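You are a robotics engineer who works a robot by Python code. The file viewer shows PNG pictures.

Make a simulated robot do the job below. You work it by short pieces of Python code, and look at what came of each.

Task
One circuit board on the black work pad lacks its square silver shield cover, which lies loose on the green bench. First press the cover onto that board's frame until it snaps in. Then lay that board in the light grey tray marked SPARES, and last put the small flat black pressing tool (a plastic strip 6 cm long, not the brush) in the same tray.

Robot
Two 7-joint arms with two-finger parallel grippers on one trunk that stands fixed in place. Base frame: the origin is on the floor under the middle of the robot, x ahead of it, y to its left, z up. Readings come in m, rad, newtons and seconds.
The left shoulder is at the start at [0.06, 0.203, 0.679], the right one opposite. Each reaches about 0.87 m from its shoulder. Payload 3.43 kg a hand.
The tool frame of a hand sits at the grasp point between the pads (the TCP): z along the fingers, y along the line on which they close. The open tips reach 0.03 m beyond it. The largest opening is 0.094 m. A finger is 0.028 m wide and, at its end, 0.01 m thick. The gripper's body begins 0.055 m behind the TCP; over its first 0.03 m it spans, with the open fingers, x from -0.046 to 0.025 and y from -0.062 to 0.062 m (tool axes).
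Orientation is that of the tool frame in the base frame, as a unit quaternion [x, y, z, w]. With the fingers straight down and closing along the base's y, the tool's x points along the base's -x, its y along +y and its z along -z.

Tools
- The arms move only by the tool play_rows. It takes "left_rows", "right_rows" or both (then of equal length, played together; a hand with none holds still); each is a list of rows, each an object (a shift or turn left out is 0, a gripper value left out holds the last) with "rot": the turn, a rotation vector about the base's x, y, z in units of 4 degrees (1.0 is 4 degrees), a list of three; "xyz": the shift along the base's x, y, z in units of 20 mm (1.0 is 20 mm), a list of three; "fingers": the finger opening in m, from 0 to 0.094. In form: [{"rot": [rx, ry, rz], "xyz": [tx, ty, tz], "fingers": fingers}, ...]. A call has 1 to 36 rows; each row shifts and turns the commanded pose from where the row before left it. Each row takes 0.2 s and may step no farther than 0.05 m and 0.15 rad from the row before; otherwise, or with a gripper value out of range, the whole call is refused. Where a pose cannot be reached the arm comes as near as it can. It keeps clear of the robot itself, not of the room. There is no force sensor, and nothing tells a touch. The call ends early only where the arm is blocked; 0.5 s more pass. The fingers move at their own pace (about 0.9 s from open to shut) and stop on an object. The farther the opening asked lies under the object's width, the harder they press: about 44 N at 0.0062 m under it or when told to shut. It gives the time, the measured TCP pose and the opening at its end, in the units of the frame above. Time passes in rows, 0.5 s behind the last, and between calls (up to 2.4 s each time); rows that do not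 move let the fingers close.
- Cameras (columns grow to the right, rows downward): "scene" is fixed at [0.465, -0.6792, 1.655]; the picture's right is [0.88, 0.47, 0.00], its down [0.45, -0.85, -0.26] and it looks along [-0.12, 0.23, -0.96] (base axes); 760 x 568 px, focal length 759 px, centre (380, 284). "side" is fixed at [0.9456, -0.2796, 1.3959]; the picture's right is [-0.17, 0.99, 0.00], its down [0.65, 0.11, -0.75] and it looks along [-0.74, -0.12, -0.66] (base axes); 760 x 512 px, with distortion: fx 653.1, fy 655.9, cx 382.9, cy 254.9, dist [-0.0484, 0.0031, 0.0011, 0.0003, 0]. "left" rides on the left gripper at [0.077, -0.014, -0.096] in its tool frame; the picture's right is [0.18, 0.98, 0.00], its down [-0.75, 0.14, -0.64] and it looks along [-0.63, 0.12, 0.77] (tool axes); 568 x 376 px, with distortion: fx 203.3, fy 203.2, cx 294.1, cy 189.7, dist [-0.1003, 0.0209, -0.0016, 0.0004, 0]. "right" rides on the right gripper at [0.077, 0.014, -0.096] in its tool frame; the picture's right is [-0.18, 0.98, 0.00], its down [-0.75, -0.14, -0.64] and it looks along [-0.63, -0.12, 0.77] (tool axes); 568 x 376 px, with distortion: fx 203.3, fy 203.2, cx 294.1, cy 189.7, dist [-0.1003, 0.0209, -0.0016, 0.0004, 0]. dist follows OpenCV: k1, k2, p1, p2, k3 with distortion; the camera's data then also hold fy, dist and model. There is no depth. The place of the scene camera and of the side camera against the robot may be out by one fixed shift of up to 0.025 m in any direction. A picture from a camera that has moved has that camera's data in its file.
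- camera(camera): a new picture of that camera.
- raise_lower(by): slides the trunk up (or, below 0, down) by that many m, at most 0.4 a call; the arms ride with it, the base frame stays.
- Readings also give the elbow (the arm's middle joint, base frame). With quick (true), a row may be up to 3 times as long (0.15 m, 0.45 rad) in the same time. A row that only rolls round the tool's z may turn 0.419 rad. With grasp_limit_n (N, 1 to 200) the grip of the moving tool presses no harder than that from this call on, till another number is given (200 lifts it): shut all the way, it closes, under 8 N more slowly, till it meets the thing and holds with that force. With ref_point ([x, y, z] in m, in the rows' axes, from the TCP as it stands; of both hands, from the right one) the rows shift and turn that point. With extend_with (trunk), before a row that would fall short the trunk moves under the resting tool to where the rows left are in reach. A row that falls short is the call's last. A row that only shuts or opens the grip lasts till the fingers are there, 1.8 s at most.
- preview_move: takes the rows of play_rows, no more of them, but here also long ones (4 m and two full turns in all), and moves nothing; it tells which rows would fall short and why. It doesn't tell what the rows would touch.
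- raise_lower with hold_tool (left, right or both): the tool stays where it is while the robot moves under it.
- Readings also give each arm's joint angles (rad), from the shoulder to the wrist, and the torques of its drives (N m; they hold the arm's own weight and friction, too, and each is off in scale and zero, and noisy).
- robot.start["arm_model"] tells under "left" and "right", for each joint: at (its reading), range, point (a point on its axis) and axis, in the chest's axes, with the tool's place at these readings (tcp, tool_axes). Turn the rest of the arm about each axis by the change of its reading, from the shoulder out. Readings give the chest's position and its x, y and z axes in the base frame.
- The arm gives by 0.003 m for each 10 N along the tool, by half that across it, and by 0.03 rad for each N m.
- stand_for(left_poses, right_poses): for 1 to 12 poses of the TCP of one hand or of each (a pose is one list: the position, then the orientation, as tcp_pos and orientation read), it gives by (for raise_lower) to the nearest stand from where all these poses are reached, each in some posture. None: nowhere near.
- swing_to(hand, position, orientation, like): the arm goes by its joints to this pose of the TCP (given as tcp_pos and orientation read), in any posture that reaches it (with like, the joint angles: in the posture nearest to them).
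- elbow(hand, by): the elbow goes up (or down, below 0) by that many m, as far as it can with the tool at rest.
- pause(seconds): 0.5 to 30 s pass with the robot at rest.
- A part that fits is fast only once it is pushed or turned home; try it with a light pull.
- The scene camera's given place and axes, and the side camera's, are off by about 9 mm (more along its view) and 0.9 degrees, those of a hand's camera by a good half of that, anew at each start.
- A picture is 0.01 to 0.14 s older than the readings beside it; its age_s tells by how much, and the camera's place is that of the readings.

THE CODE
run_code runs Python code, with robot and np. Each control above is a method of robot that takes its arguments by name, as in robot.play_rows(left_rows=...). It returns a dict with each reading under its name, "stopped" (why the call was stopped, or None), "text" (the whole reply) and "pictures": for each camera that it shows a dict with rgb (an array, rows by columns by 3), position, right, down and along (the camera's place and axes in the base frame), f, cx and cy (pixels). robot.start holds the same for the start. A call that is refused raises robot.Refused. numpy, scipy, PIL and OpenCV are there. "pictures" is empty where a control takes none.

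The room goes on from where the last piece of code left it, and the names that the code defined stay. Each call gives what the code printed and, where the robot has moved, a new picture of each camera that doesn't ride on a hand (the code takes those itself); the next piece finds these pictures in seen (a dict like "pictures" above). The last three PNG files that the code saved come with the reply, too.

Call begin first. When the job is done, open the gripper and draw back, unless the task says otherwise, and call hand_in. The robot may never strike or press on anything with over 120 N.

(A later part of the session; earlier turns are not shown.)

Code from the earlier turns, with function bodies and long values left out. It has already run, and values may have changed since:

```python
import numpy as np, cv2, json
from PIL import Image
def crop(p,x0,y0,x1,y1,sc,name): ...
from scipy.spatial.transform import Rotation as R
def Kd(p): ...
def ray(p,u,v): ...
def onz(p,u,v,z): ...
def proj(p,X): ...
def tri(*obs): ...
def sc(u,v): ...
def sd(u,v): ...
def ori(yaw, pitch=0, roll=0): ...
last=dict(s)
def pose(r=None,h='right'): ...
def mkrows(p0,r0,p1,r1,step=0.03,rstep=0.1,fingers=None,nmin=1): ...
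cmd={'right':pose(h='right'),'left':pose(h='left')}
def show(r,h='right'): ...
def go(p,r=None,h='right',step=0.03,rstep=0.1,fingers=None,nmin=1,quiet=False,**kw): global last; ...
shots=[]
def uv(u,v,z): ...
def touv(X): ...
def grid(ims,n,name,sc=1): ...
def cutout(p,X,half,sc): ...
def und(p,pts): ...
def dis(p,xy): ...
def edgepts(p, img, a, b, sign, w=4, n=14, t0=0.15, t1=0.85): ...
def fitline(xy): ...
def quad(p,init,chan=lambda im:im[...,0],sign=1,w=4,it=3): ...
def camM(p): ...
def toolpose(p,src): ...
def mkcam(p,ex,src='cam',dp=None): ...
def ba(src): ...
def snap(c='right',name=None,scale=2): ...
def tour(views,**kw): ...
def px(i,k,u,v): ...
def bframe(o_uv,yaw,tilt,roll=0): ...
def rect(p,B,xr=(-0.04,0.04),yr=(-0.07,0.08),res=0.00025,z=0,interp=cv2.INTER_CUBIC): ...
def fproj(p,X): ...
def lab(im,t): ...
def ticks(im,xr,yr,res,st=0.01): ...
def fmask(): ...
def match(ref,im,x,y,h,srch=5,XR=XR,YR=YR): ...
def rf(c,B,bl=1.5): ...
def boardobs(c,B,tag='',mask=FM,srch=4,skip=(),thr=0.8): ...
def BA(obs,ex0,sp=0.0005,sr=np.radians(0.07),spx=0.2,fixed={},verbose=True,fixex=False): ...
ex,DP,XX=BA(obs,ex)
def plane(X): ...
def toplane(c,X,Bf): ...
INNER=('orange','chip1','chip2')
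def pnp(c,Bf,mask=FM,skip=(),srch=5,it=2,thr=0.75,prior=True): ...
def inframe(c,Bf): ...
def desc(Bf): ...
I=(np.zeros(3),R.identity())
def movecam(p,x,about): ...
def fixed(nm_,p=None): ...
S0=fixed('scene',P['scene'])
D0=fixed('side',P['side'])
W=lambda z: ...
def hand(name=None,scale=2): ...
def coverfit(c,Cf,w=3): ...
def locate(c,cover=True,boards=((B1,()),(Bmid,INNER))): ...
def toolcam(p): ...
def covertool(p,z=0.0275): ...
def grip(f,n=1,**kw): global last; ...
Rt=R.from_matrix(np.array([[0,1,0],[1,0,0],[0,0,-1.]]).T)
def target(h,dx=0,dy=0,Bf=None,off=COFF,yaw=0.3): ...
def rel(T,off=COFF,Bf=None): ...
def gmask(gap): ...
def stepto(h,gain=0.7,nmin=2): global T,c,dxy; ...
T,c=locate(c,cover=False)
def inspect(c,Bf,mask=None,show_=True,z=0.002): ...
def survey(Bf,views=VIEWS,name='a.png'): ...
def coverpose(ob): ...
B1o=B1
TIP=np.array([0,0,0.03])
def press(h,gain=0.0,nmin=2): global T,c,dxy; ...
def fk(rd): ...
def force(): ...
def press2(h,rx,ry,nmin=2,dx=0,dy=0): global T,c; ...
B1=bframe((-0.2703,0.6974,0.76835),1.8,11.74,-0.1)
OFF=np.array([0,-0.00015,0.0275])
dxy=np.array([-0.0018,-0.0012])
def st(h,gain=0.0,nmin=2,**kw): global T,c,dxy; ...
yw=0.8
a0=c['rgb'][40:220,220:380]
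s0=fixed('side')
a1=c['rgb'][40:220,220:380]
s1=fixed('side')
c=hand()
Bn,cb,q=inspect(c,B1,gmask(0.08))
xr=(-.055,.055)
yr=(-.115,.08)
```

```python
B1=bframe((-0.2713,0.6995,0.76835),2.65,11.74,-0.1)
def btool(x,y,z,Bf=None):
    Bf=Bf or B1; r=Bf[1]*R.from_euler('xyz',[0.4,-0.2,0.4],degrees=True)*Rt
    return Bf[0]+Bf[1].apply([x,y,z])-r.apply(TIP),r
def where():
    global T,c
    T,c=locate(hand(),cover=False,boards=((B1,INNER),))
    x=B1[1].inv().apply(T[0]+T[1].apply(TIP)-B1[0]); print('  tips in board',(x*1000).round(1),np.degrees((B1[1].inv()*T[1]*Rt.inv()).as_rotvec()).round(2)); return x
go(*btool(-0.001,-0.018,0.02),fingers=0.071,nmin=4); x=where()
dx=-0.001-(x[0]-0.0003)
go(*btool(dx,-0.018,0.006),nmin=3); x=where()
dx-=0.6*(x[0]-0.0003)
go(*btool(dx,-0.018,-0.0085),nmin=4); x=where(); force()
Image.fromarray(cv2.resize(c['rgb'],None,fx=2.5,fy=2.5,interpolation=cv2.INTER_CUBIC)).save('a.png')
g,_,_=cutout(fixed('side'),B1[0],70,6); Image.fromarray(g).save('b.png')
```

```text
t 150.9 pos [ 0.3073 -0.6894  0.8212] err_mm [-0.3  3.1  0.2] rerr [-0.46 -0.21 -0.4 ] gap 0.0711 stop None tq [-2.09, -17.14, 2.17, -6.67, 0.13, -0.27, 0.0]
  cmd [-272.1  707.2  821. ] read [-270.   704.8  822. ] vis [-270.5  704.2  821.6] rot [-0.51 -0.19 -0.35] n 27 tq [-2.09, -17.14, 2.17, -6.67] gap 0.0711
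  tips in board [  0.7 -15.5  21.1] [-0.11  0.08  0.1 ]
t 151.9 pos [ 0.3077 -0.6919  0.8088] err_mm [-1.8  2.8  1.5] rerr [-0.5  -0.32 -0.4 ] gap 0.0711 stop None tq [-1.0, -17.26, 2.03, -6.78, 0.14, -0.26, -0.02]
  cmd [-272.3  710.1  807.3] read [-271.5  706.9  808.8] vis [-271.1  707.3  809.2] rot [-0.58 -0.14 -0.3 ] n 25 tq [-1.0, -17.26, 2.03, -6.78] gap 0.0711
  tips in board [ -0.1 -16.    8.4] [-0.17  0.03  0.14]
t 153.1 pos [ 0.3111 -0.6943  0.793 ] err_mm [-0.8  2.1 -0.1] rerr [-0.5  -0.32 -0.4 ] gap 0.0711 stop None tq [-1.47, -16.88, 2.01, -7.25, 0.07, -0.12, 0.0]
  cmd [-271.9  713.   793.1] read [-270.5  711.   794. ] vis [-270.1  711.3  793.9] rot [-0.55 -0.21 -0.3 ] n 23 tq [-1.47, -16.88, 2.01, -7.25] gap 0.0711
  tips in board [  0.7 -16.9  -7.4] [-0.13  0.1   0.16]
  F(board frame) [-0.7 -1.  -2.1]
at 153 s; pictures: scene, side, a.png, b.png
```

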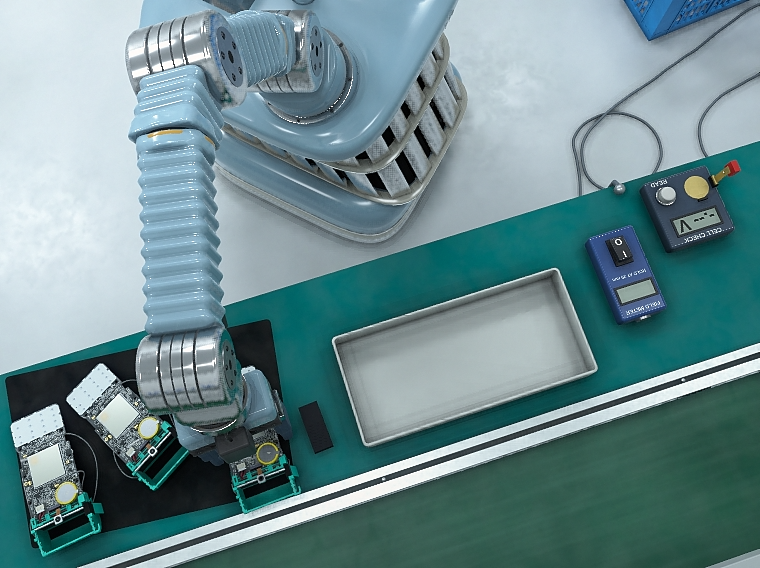

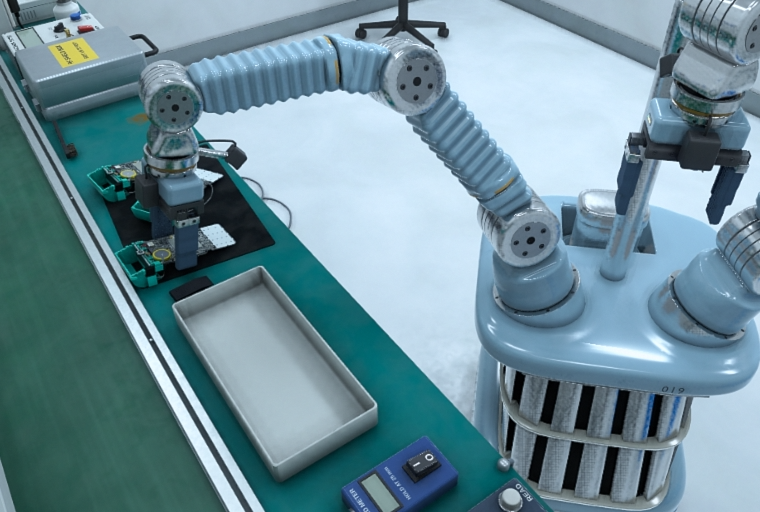

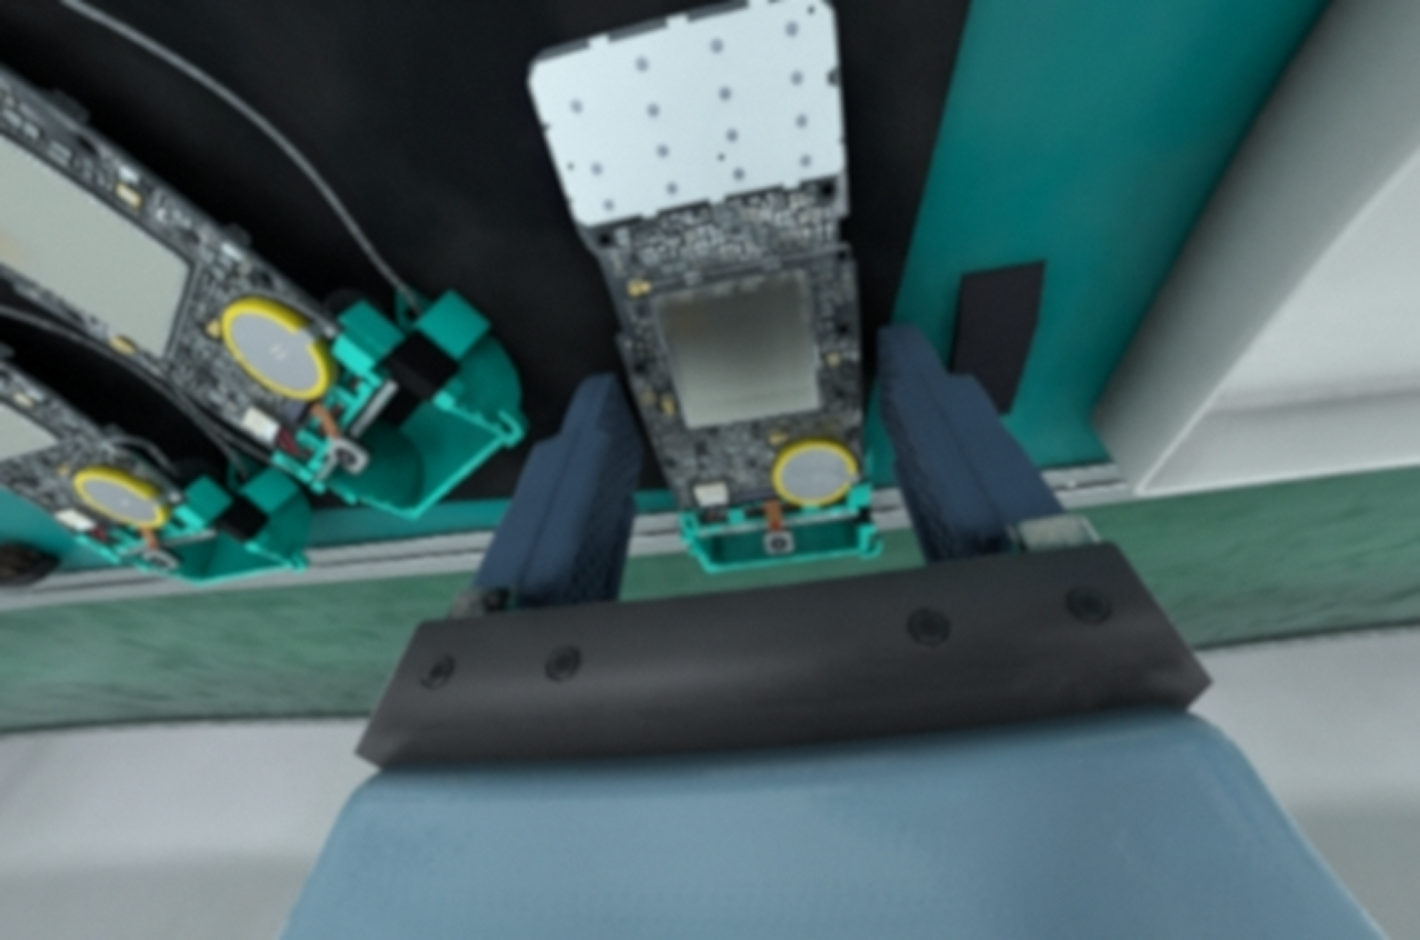

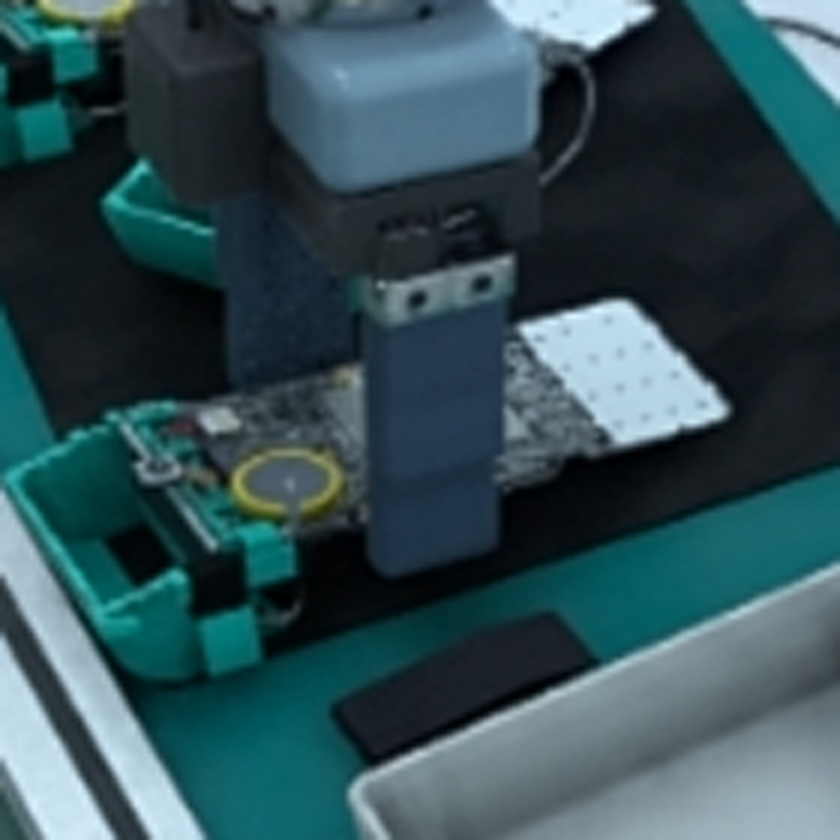

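```python
grip(0.0,3,grasp_limit_n=22); x=where()
Tg=T; BT=(Tg[1].inv().apply(B1[0]-Tg[0]),Tg[1].inv()*B1[1])   # board in tool
def boardnow():
    c=hand(); t,r=toolpose(shots[-1],'avg'); Bf=(t+r.apply(BT[0]),r*BT[1])
    Bn,n,e=pnp(c,Bf,mask=gmask(last['right_finger_gap']),skip=INNER,srch=4)
    print('  board',desc(Bn),'slip mm',(Bf[1].inv().apply(Bn[0]-Bf[0])*1000).round(1),np.degrees((Bf[1].inv()*Bn[1]).as_rotvec()).round(1),n); return c,Bn
p0,r0=cmd['right']
go(p0+[0,0,0.01],nmin=4); c,Bn=boardnow()
if abs(last['right_finger_gap']-0.06)<0.004:
    go(p0+[0,0,0.075],nmin=6); c,Bn=boardnow()
Image.fromarray(cv2.resize(c['rgb'],None,fx=2,fy=2,interpolation=cv2.INTER_CUBIC)).save('a.png')
```

```text
t 154.6 pos [ 0.3108 -0.694   0.793 ] err_mm [-1.1  2.4 -0.1] rerr [-0.27 -0.04 -0.4 ] gap 0.0592 stop None tq [-0.69, -16.59, 2.02, -7.25, 0.01, -0.15, 0.02]
  cmd [-271.9  713.   793.1] read [-270.1  710.4  793.5] vis [-270.2  711.5  793.7] rot [-0.32 -0.14 -0.31] n 22 tq [-0.69, -16.59, 2.02, -7.25] gap 0.0592
  tips in board [  0.6 -16.9  -7.6] [0.09 0.02 0.13]
t 155.7 pos [ 0.3112 -0.6947  0.803 ] err_mm [-0.7  1.7 -0.1] rerr [-0.16 -0.08 -0.39] gap 0.0592 stop None tq [-1.65, -16.94, 2.11, -7.21, 0.08, -0.21, 0.0]
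  board [-272.13  698.96  777.73    2.57  -11.71   -0.71] slip mm [-0.  -0.   0.2] [-0.  -0.6 -0. ] 20
t 157.3 pos [ 0.3117 -0.695   0.8693] err_mm [-0.2  1.4  1.2] rerr [-0.16 -0.08 -0.39] gap 0.0592 stop None tq [-2.09, -17.81, 1.75, -6.21, -0.04, -0.22, 0.04]
  board [-271.85  700.17  844.43    2.54  -11.54   -0.54] slip mm [-0.1 -0.   0.1] [ 0.1 -0.4 -0.1] 21
at 157 s; pictures: scene, side, a.png
```

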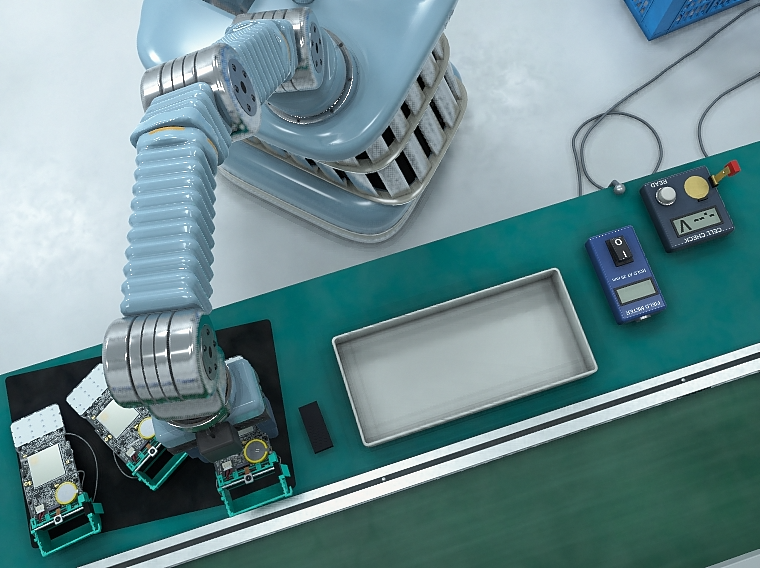

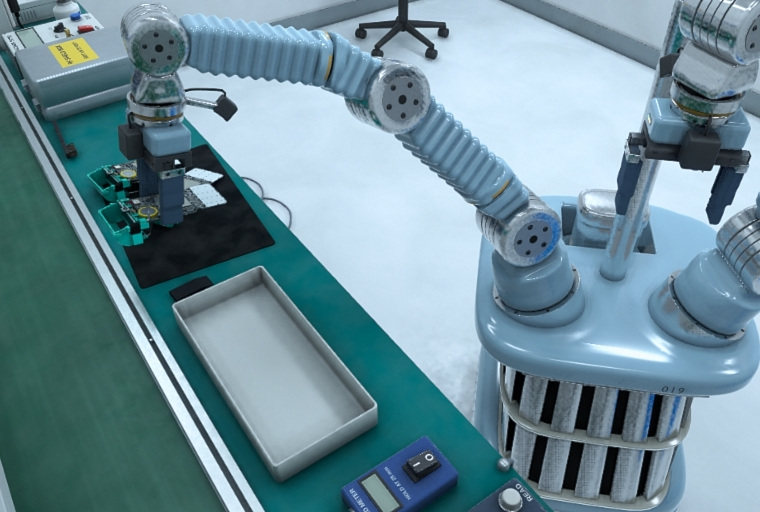

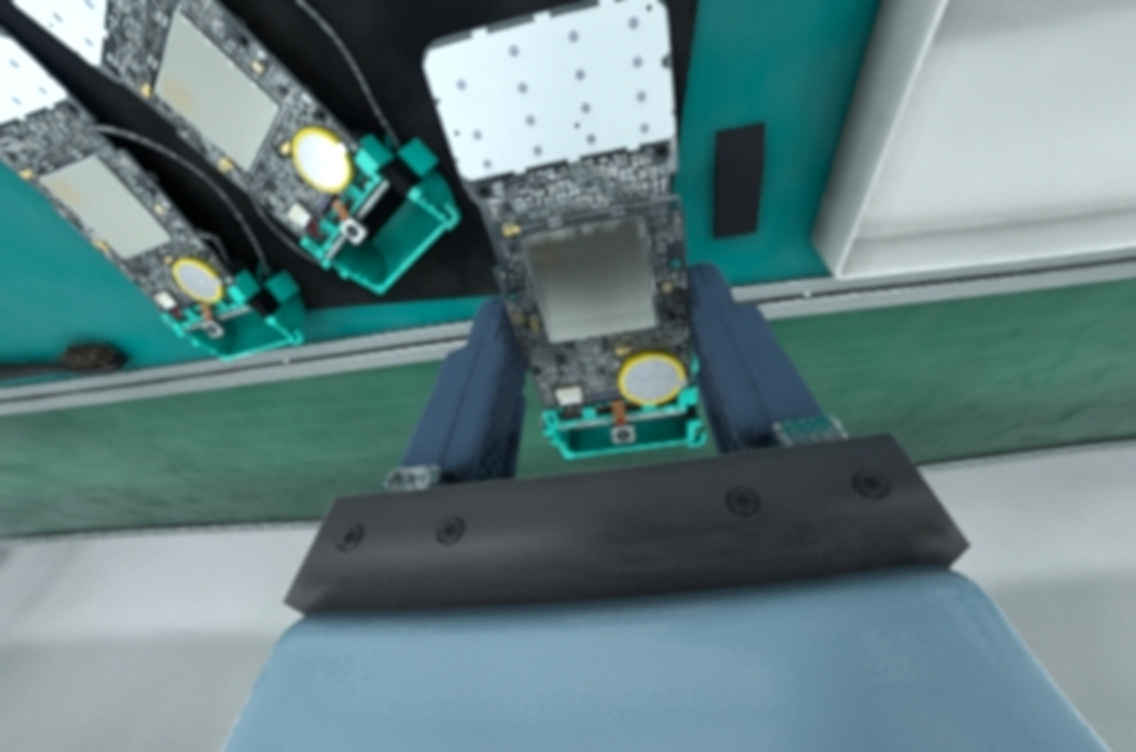

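```python
def toolfor(Bf):
    r=Bf[1]*BT[1].inv(); return Bf[0]-r.apply(BT[0]),r
w1=toolfor(bframe((-0.10,0.68,0.843),35,11.74)); w2=toolfor(bframe((0.012,0.7005,0.835),90,11.74))
rows=mkrows(*cmd['right'],*w1,step=0.02,rstep=0.07)+mkrows(*w1,*w2,step=0.02,rstep=0.07)
pr=robot.preview_move(right_rows=rows)['text']; print(len(rows),pr)
if 'every row' in pr:
    go(*w1,step=0.02,rstep=0.07); go(*w2,step=0.02,rstep=0.07); c,Bn=boardnow()
    Image.fromarray(cv2.resize(c['rgb'],None,fx=2,fy=2,interpolation=cv2.INTER_CUBIC)).save('a.png')
```

```text
24 every row is in reach
t 159.7 pos [ 0.4203 -0.5513  0.8692] err_mm [-1.8  1.7  0.8] rerr [ 0.02 -0.34 -0.38] gap 0.0592 stop None tq [-2.14, -14.78, 2.79, -6.76, 0.2, -0.2, -0.03]
t 162.9 pos [ 0.5112 -0.4781  0.8595] err_mm [-0.7 -0.2 -0.9] rerr [ 0.41 -0.45 -0.46] gap 0.0592 stop None tq [-3.76, -18.0, 3.66, -5.14, 0.36, -0.18, 0.03]
  board [ 11.89 698.89 834.02  89.56 -12.2    1.79] slip mm [-0.1  0.  -0.1] [0.1 1.8 0. ] 16
at 163 s; pictures: scene, side, a.png
```

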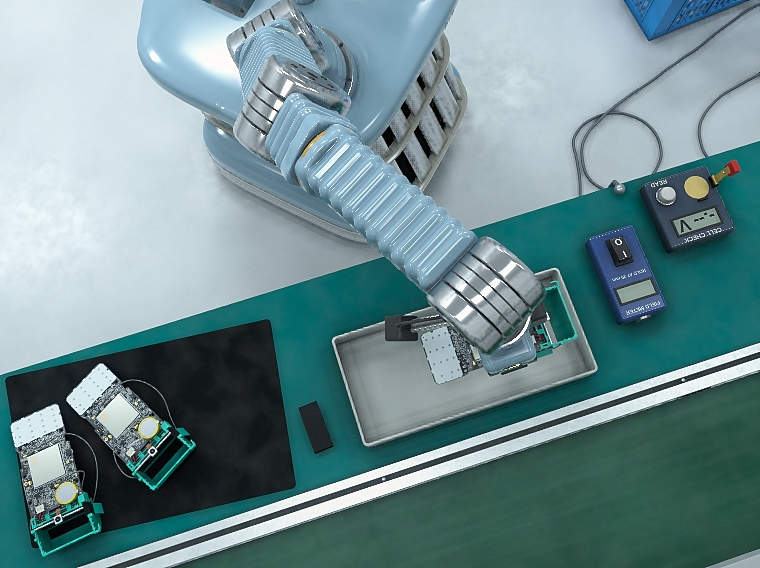

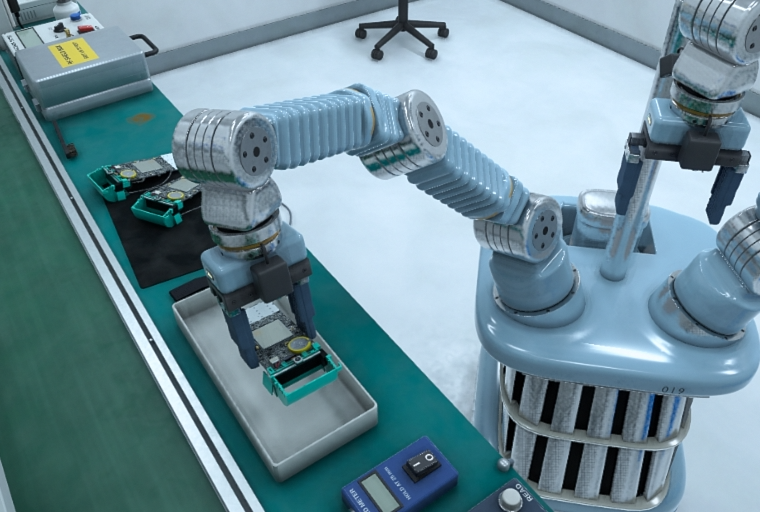

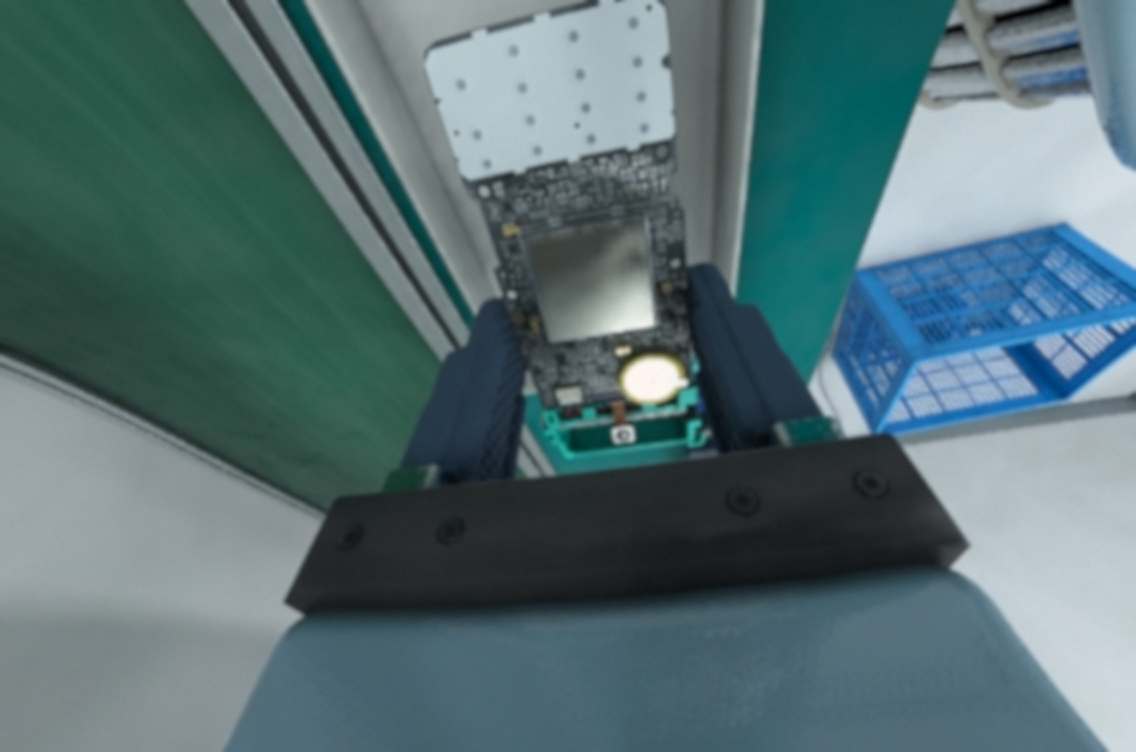

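```python
comp=R.from_rotvec(np.radians([-0.35,0.4,0.4]))
def lower(z,n=2):
    p_,r_=toolfor(bframe((0.012,0.7012,z),90,11.74)); go(p_,comp*r_,nmin=n,quiet=True)
    c=hand(); t,r=toolpose(shots[-1],'avg'); Bf=(t+r.apply(BT[0]),r*BT[1]); print(z,desc(Bf),last['right_joint torques']); return Bf,c
lower(0.805,4); lower(0.785,4); lower(0.777,3)
tq0=np.mean([p['last']['right_joint torques'] for p in shots[-2:]],0)
for z in (0.774,0.772,0.7705,0.769,0.7675,0.766):
    Bf,c=lower(z); J=fk(last); F=np.linalg.lstsq(J[:6],-(np.array(last['right_joint torques'])-tq0)[:6],rcond=None)[0]; print('   F',F.round(1))
    if F[2]>3 : break
c,Bn=boardnow()
g,_,_=cutout(fixed('side'),Bf[0],100,5); Image.fromarray(g).save('b.png')
Image.fromarray(cv2.resize(c['rgb'],None,fx=2,fy=2,interpolation=cv2.INTER_CUBIC)).save('a.png')
```

```text
0.805 [ 14.77 699.21 804.89  89.92 -11.75   0.06] [-3.6, -17.21, 4.1, -5.98, 0.36, -0.17, -0.03]
0.785 [ 13.74 698.45 785.06  90.04 -11.79   0.12] [-3.77, -17.98, 4.27, -5.93, 0.33, -0.12, 0.01]
0.777 [ 13.14 697.67 776.72  89.94 -11.79   0.01] [-3.42, -17.63, 4.19, -6.15, 0.34, -0.08, 0.0]
0.774 [ 11.45 698.07 773.88  89.97 -11.74  -0.03] [-3.7, -17.69, 4.16, -6.07, 0.31, -0.11, 0.01]
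   F [-0.3  0.   0.1]
0.772 [ 13.38 699.24 773.11  89.99 -11.74   0.04] [-3.85, -17.25, 4.22, -6.06, 0.23, -0.17, 0.0]
   F [-1.2  0.1  0.6]
0.7705 [ 13.68 697.32 771.19  89.97 -11.76   0.  ] [-4.3, -16.97, 4.18, -6.36, 0.14, -0.01, 0.04]
   F [-2.   0.   0.6]
0.769 [ 14.24 696.95 770.94  89.95 -11.82  -0.03] [-2.61, -15.5, 3.31, -5.7, -0.02, 0.08, -0.09]
   F [-1.2  1.6  3.9]
  board [ 14.08 696.9  771.3   90.1  -11.79  -0.8 ] slip mm [0.  0.1 0.4] [ 0.  -0.8  0.2] 19
at 169 s; pictures: scene, side, b.png, a.png
```

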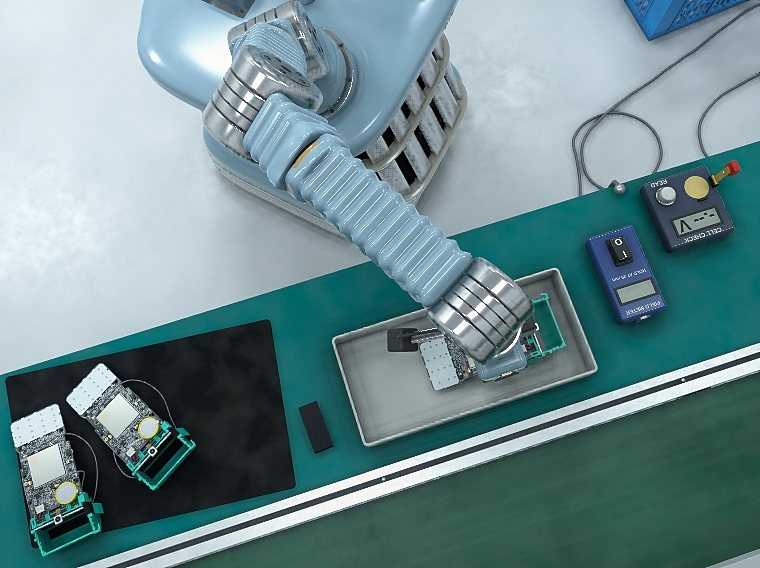

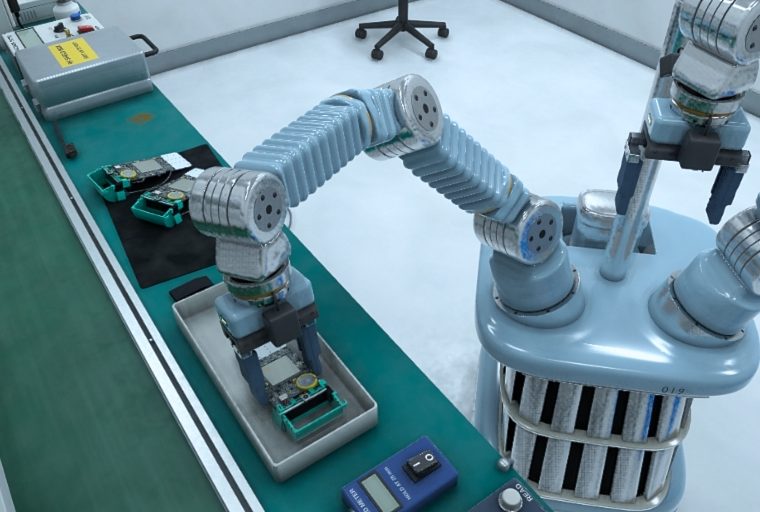

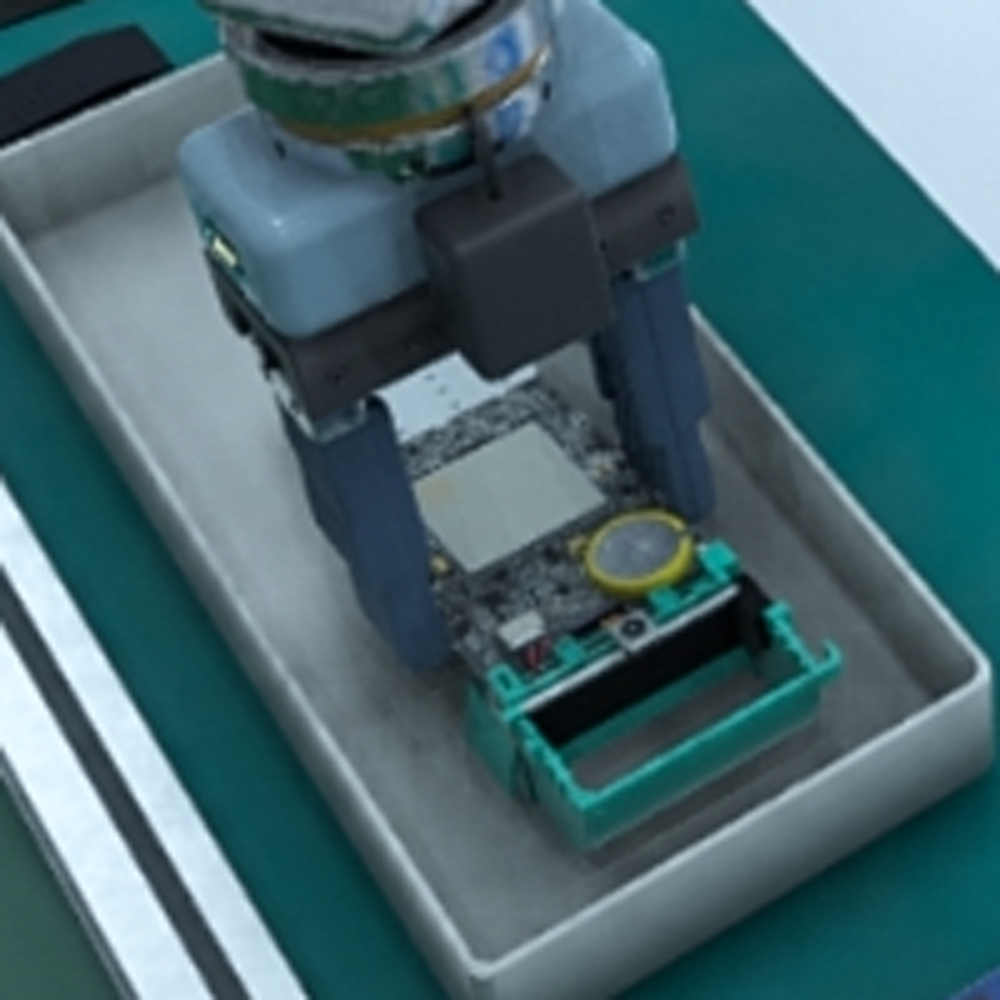

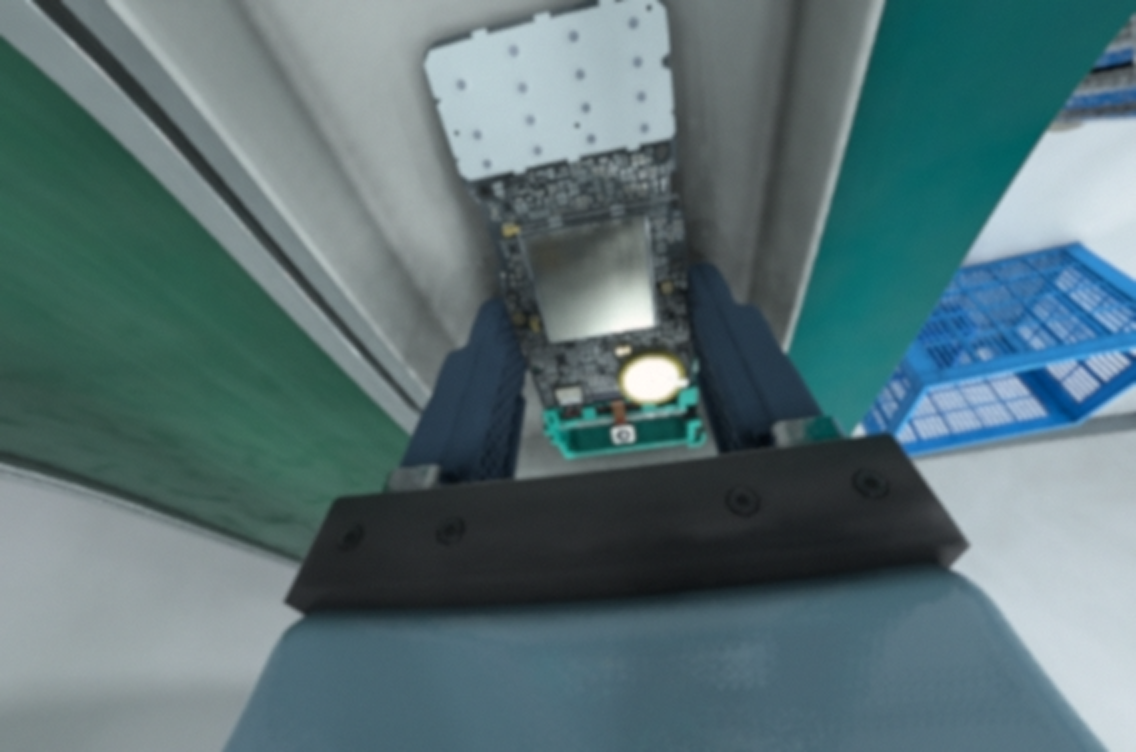

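```python
lower(0.7702)
grip(0.069,4)
p0,r0=cmd['right']
go(p0+[0,0,0.03],nmin=5); go(p0+[0,0,0.065],nmin=3)
c=hand(); Btray,n,e=pnp(c,Bn,mask=gmask(0.069),skip=INNER); print(desc(Btray),n,e)
inspect(c,Btray,gmask(0.069))
w=(uv(-0.196,0.705,0.85),ori(-41.5,-6))
pr=robot.preview_move(right_rows=mkrows(*cmd['right'],*w))['text']; print(pr)
if 'every row' in pr:
    go(*w,fingers=0.06); c=hand('a.png',2)
    xr=(-.24,-.14);yr=(-.79,-.67)
    grid([ticks(rect(k,W(0.753),xr,yr,res=0.0002),xr,yr,0.0002) for k in (c,S0,D0)],3,'b.png')
```

```text
0.7702 [ 11.73 697.6  770.33  89.96 -11.84  -0.11] [-3.04, -17.0, 3.86, -5.67, 0.14, -0.19, -0.02]
t 170.3 pos [ 0.5101 -0.4758  0.7952] err_mm [-2.3  2.6 -0.4] rerr [ 0.41 -0.39 -0.49] gap 0.0695 stop None tq [-3.79, -16.93, 4.06, -5.81, 0.19, -0.05, 0.0]
t 171.8 pos [ 0.5083 -0.4757  0.8255] err_mm [-4.1  2.7 -0.1] rerr [ 0.41 -0.39 -0.49] gap 0.0695 stop None tq [-4.0, -16.52, 3.84, -5.77, 0.12, 0.04, 0.04]
t 172.9 pos [ 0.5109 -0.4753  0.8599] err_mm [-1.5  3.1 -0.7] rerr [ 0.41 -0.39 -0.49] gap 0.0695 stop None tq [-3.86, -16.68, 3.32, -4.71, 0.2, -0.12, 0.03]
[ 12.6  698.1  770.68  89.98 -11.49  -0.19] 22 0.1941111138925038
right [ 12.6  698.09 770.68  89.98 -11.48  -0.2 ] 22 0.19 corners [[-19.4, 19.8], [19.7, 18.6], [20.6, -24.5], [-18.3, -19.4]] ctr [ 0.67 -1.36] cam [ 11.  45. 182.]
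every row is in reach
t 176.6 pos [ 0.3603 -0.6327  0.8485] err_mm [ 0.4  4.4 -1.5] rerr [-0.4  -0.36 -0.78] gap 0.0599 stop None tq [-2.33, -15.89, 2.16, -6.49, -0.07, -0.05, 0.03]
at 177 s; pictures: scene, side, a.png, b.png
```

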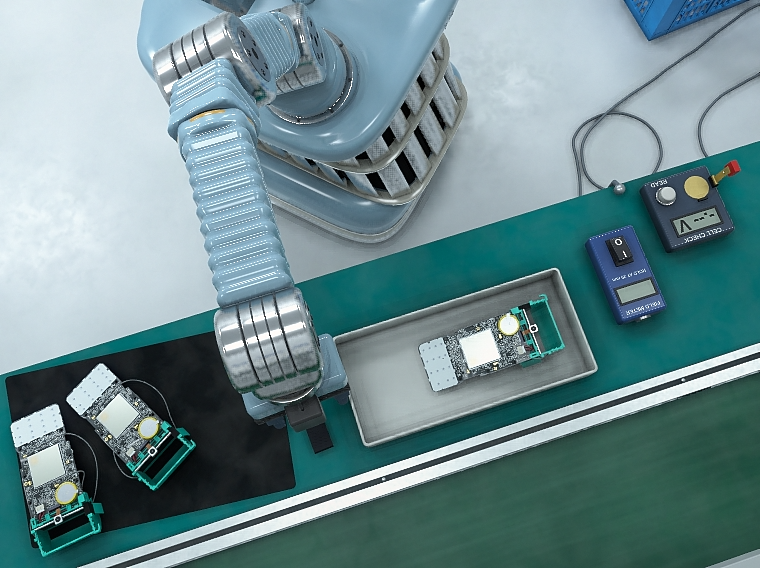

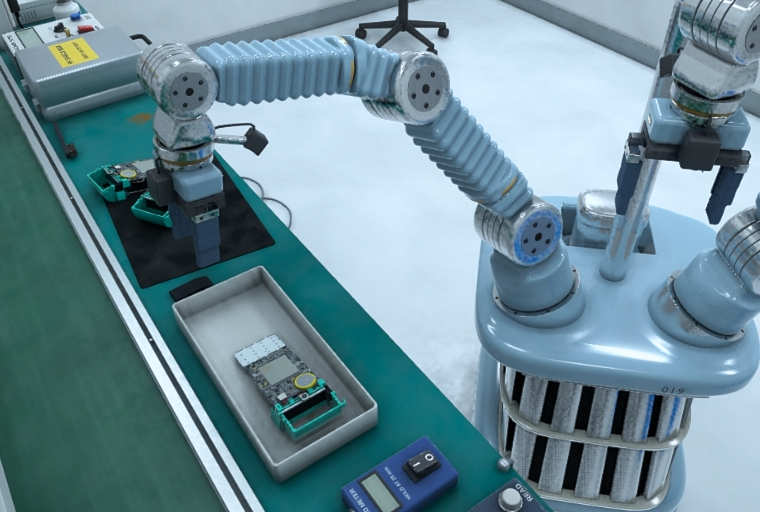

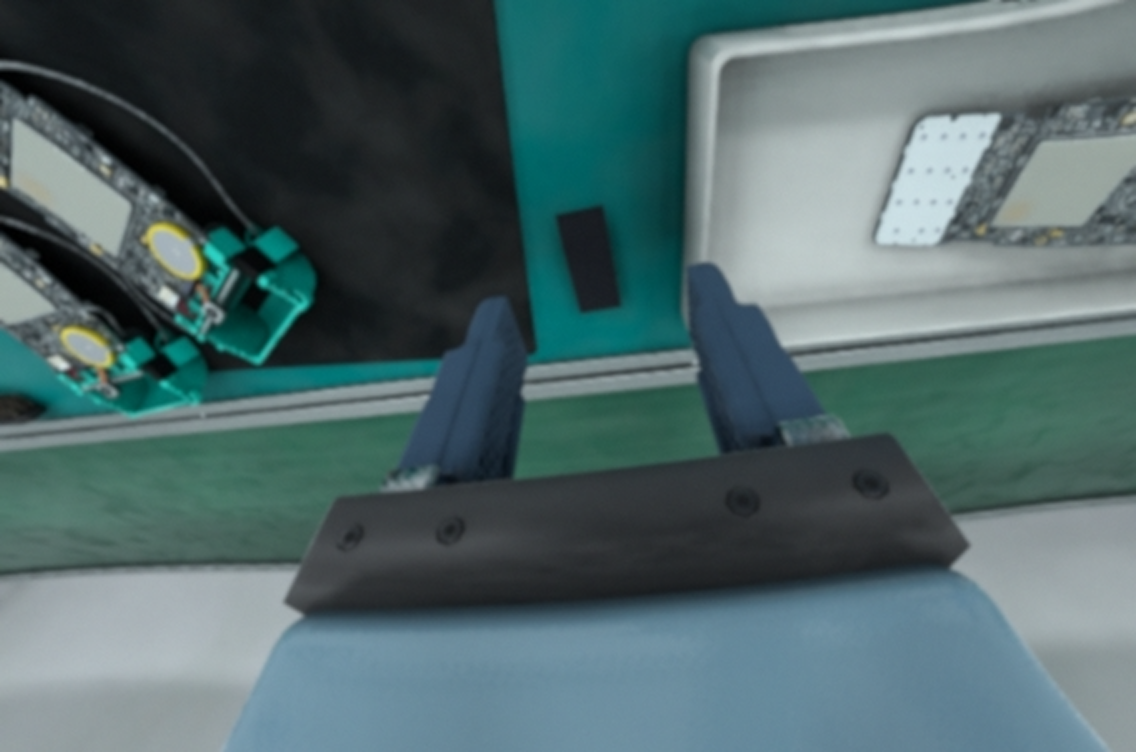

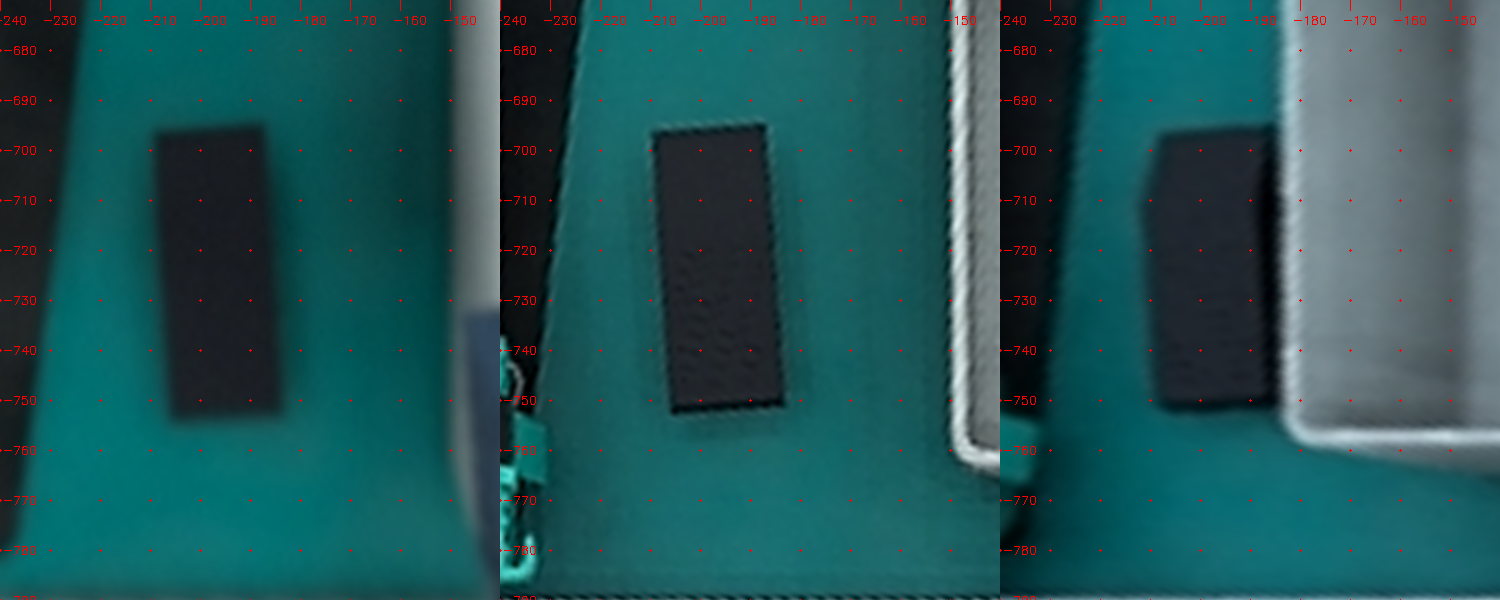

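```python
rt_=R.from_rotvec(np.radians([0.4,0.3,0.6]))*ori(-45+3.8,-1)
w1=(uv(-0.1985,0.726,0.80),rt_); w2=(uv(-0.1985,0.726,0.782),rt_)
pr=robot.preview_move(right_rows=mkrows(*cmd['right'],*w1,step=0.015)+mkrows(*w1,*w2))['text']; print(pr)
def tips():
    c=hand(); t,r=toolpose(shots[-1],'avg'); X=touv(t+r.apply(TIP)); print('  tips uvz',(X*1000).round(1),last['right_joint torques'][:4]); return X,c
if 'every row' in pr:
    go(*w1,step=0.015,fingers=0.035); X,c=tips()
    du=np.array([-0.1963,0.7238])-X[:2]; print(du)
    go(uv(-0.1985+du[0],0.726+du[1],0.787),nmin=3); X,c=tips()
    crop(c,220,80,380,220,6,'a.png')
```

```text
every row is in reach
t 177.9 pos [ 0.3727 -0.6519  0.7999] err_mm [-0.3  1.8 -0.1] rerr [-0.57 -0.46 -0.36] gap 0.0356 stop None tq [-2.77, -18.27, 2.03, -5.92, 0.0, -0.1, 0.05]
  tips uvz [-197.8  724.4  769.6] [-2.77, -18.27, 2.03, -5.92]
[ 0.0015 -0.0006]
t 178.9 pos [ 0.3718 -0.6503  0.7858] err_mm [-1.8  2.  -1.2] rerr [-0.47 -0.5  -0.36] gap 0.0356 stop None tq [-2.35, -18.03, 2.4, -6.17, 0.1, 0.0, -0.02]
  tips uvz [-196.   723.6  757. ] [-2.35, -18.03, 2.4, -6.17]
at 179 s; pictures: scene, side, a.png
```

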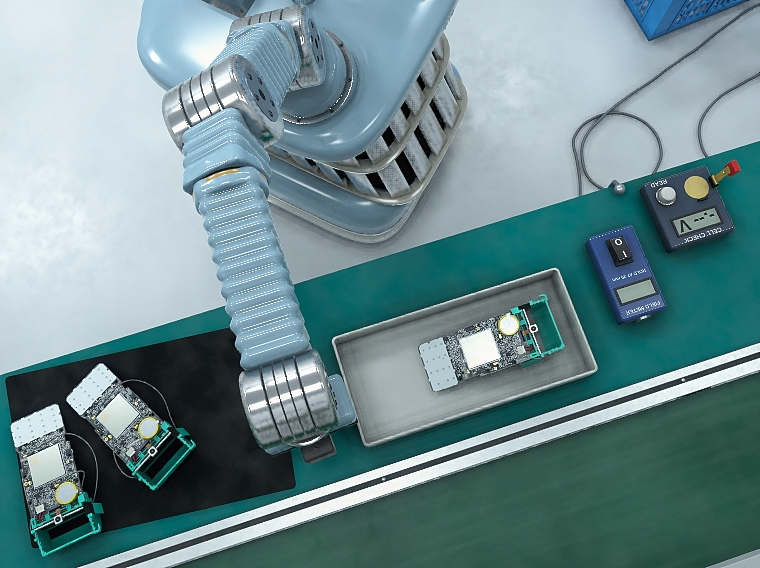

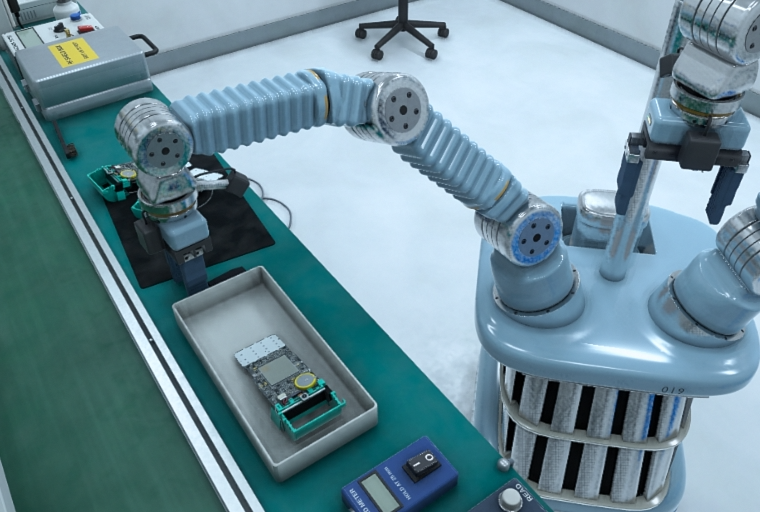

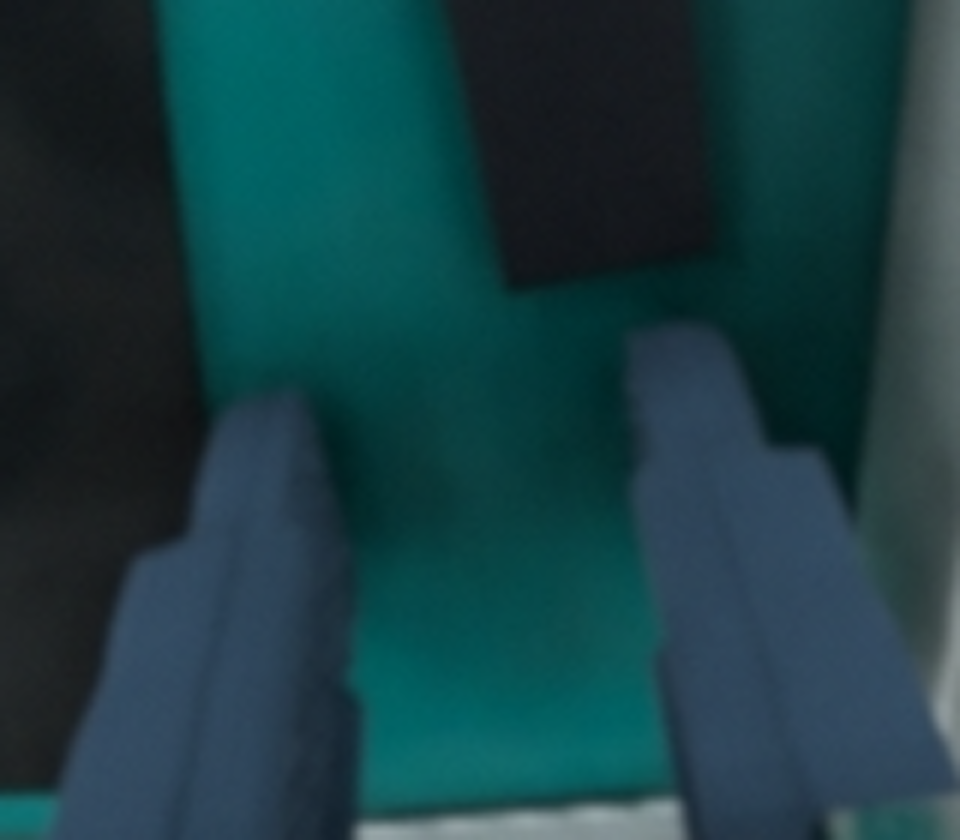

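```python
grid([p['rgb'] for p in shots[-3:]]+[hand()['rgb']],2,'a.png',1.5)
xr=(-.24,-.13);yr=(-.79,-.60)
grid([ticks(rect(mkcam(k,ex,'avg'),W(0.753),xr,yr,res=0.0003),xr,yr,0.0003) for k in shots[-4:]],4,'b.png')
for p in shots[-4:]: print(p['last']['time'],p['last']['right_joint angles'],p['last']['right_elbow'],p['last']['chest position'],p['last']['right_finger_gap'])
g,_,_=cutout(fixed('side'),uv(-0.19,0.70,0.76),60,8); Image.fromarray(g).save('c.png')
```

```text
176.6 [0.887, 0.223, 0.213, 0.906, -0.318, 1.662, -0.056] [0.1375, -0.3907, 0.955] [0.0013, -0.0015, 0.6765] 0.0599
177.9 [0.937, 0.353, 0.271, 0.848, -0.361, 1.686, -0.073] [0.1569, -0.4165, 0.9323] [0.0014, -0.0015, 0.6768] 0.0356
178.9 [0.946, 0.337, 0.267, 0.915, -0.353, 1.635, -0.065] [0.1545, -0.4169, 0.9327] [0.0014, -0.0016, 0.6767] 0.0356
178.9 [0.946, 0.337, 0.267, 0.915, -0.353, 1.635, -0.065] [0.1545, -0.4169, 0.9327] [0.0014, -0.0016, 0.6767] 0.0356
at 179 s; pictures: a.png, b.png, c.png
```

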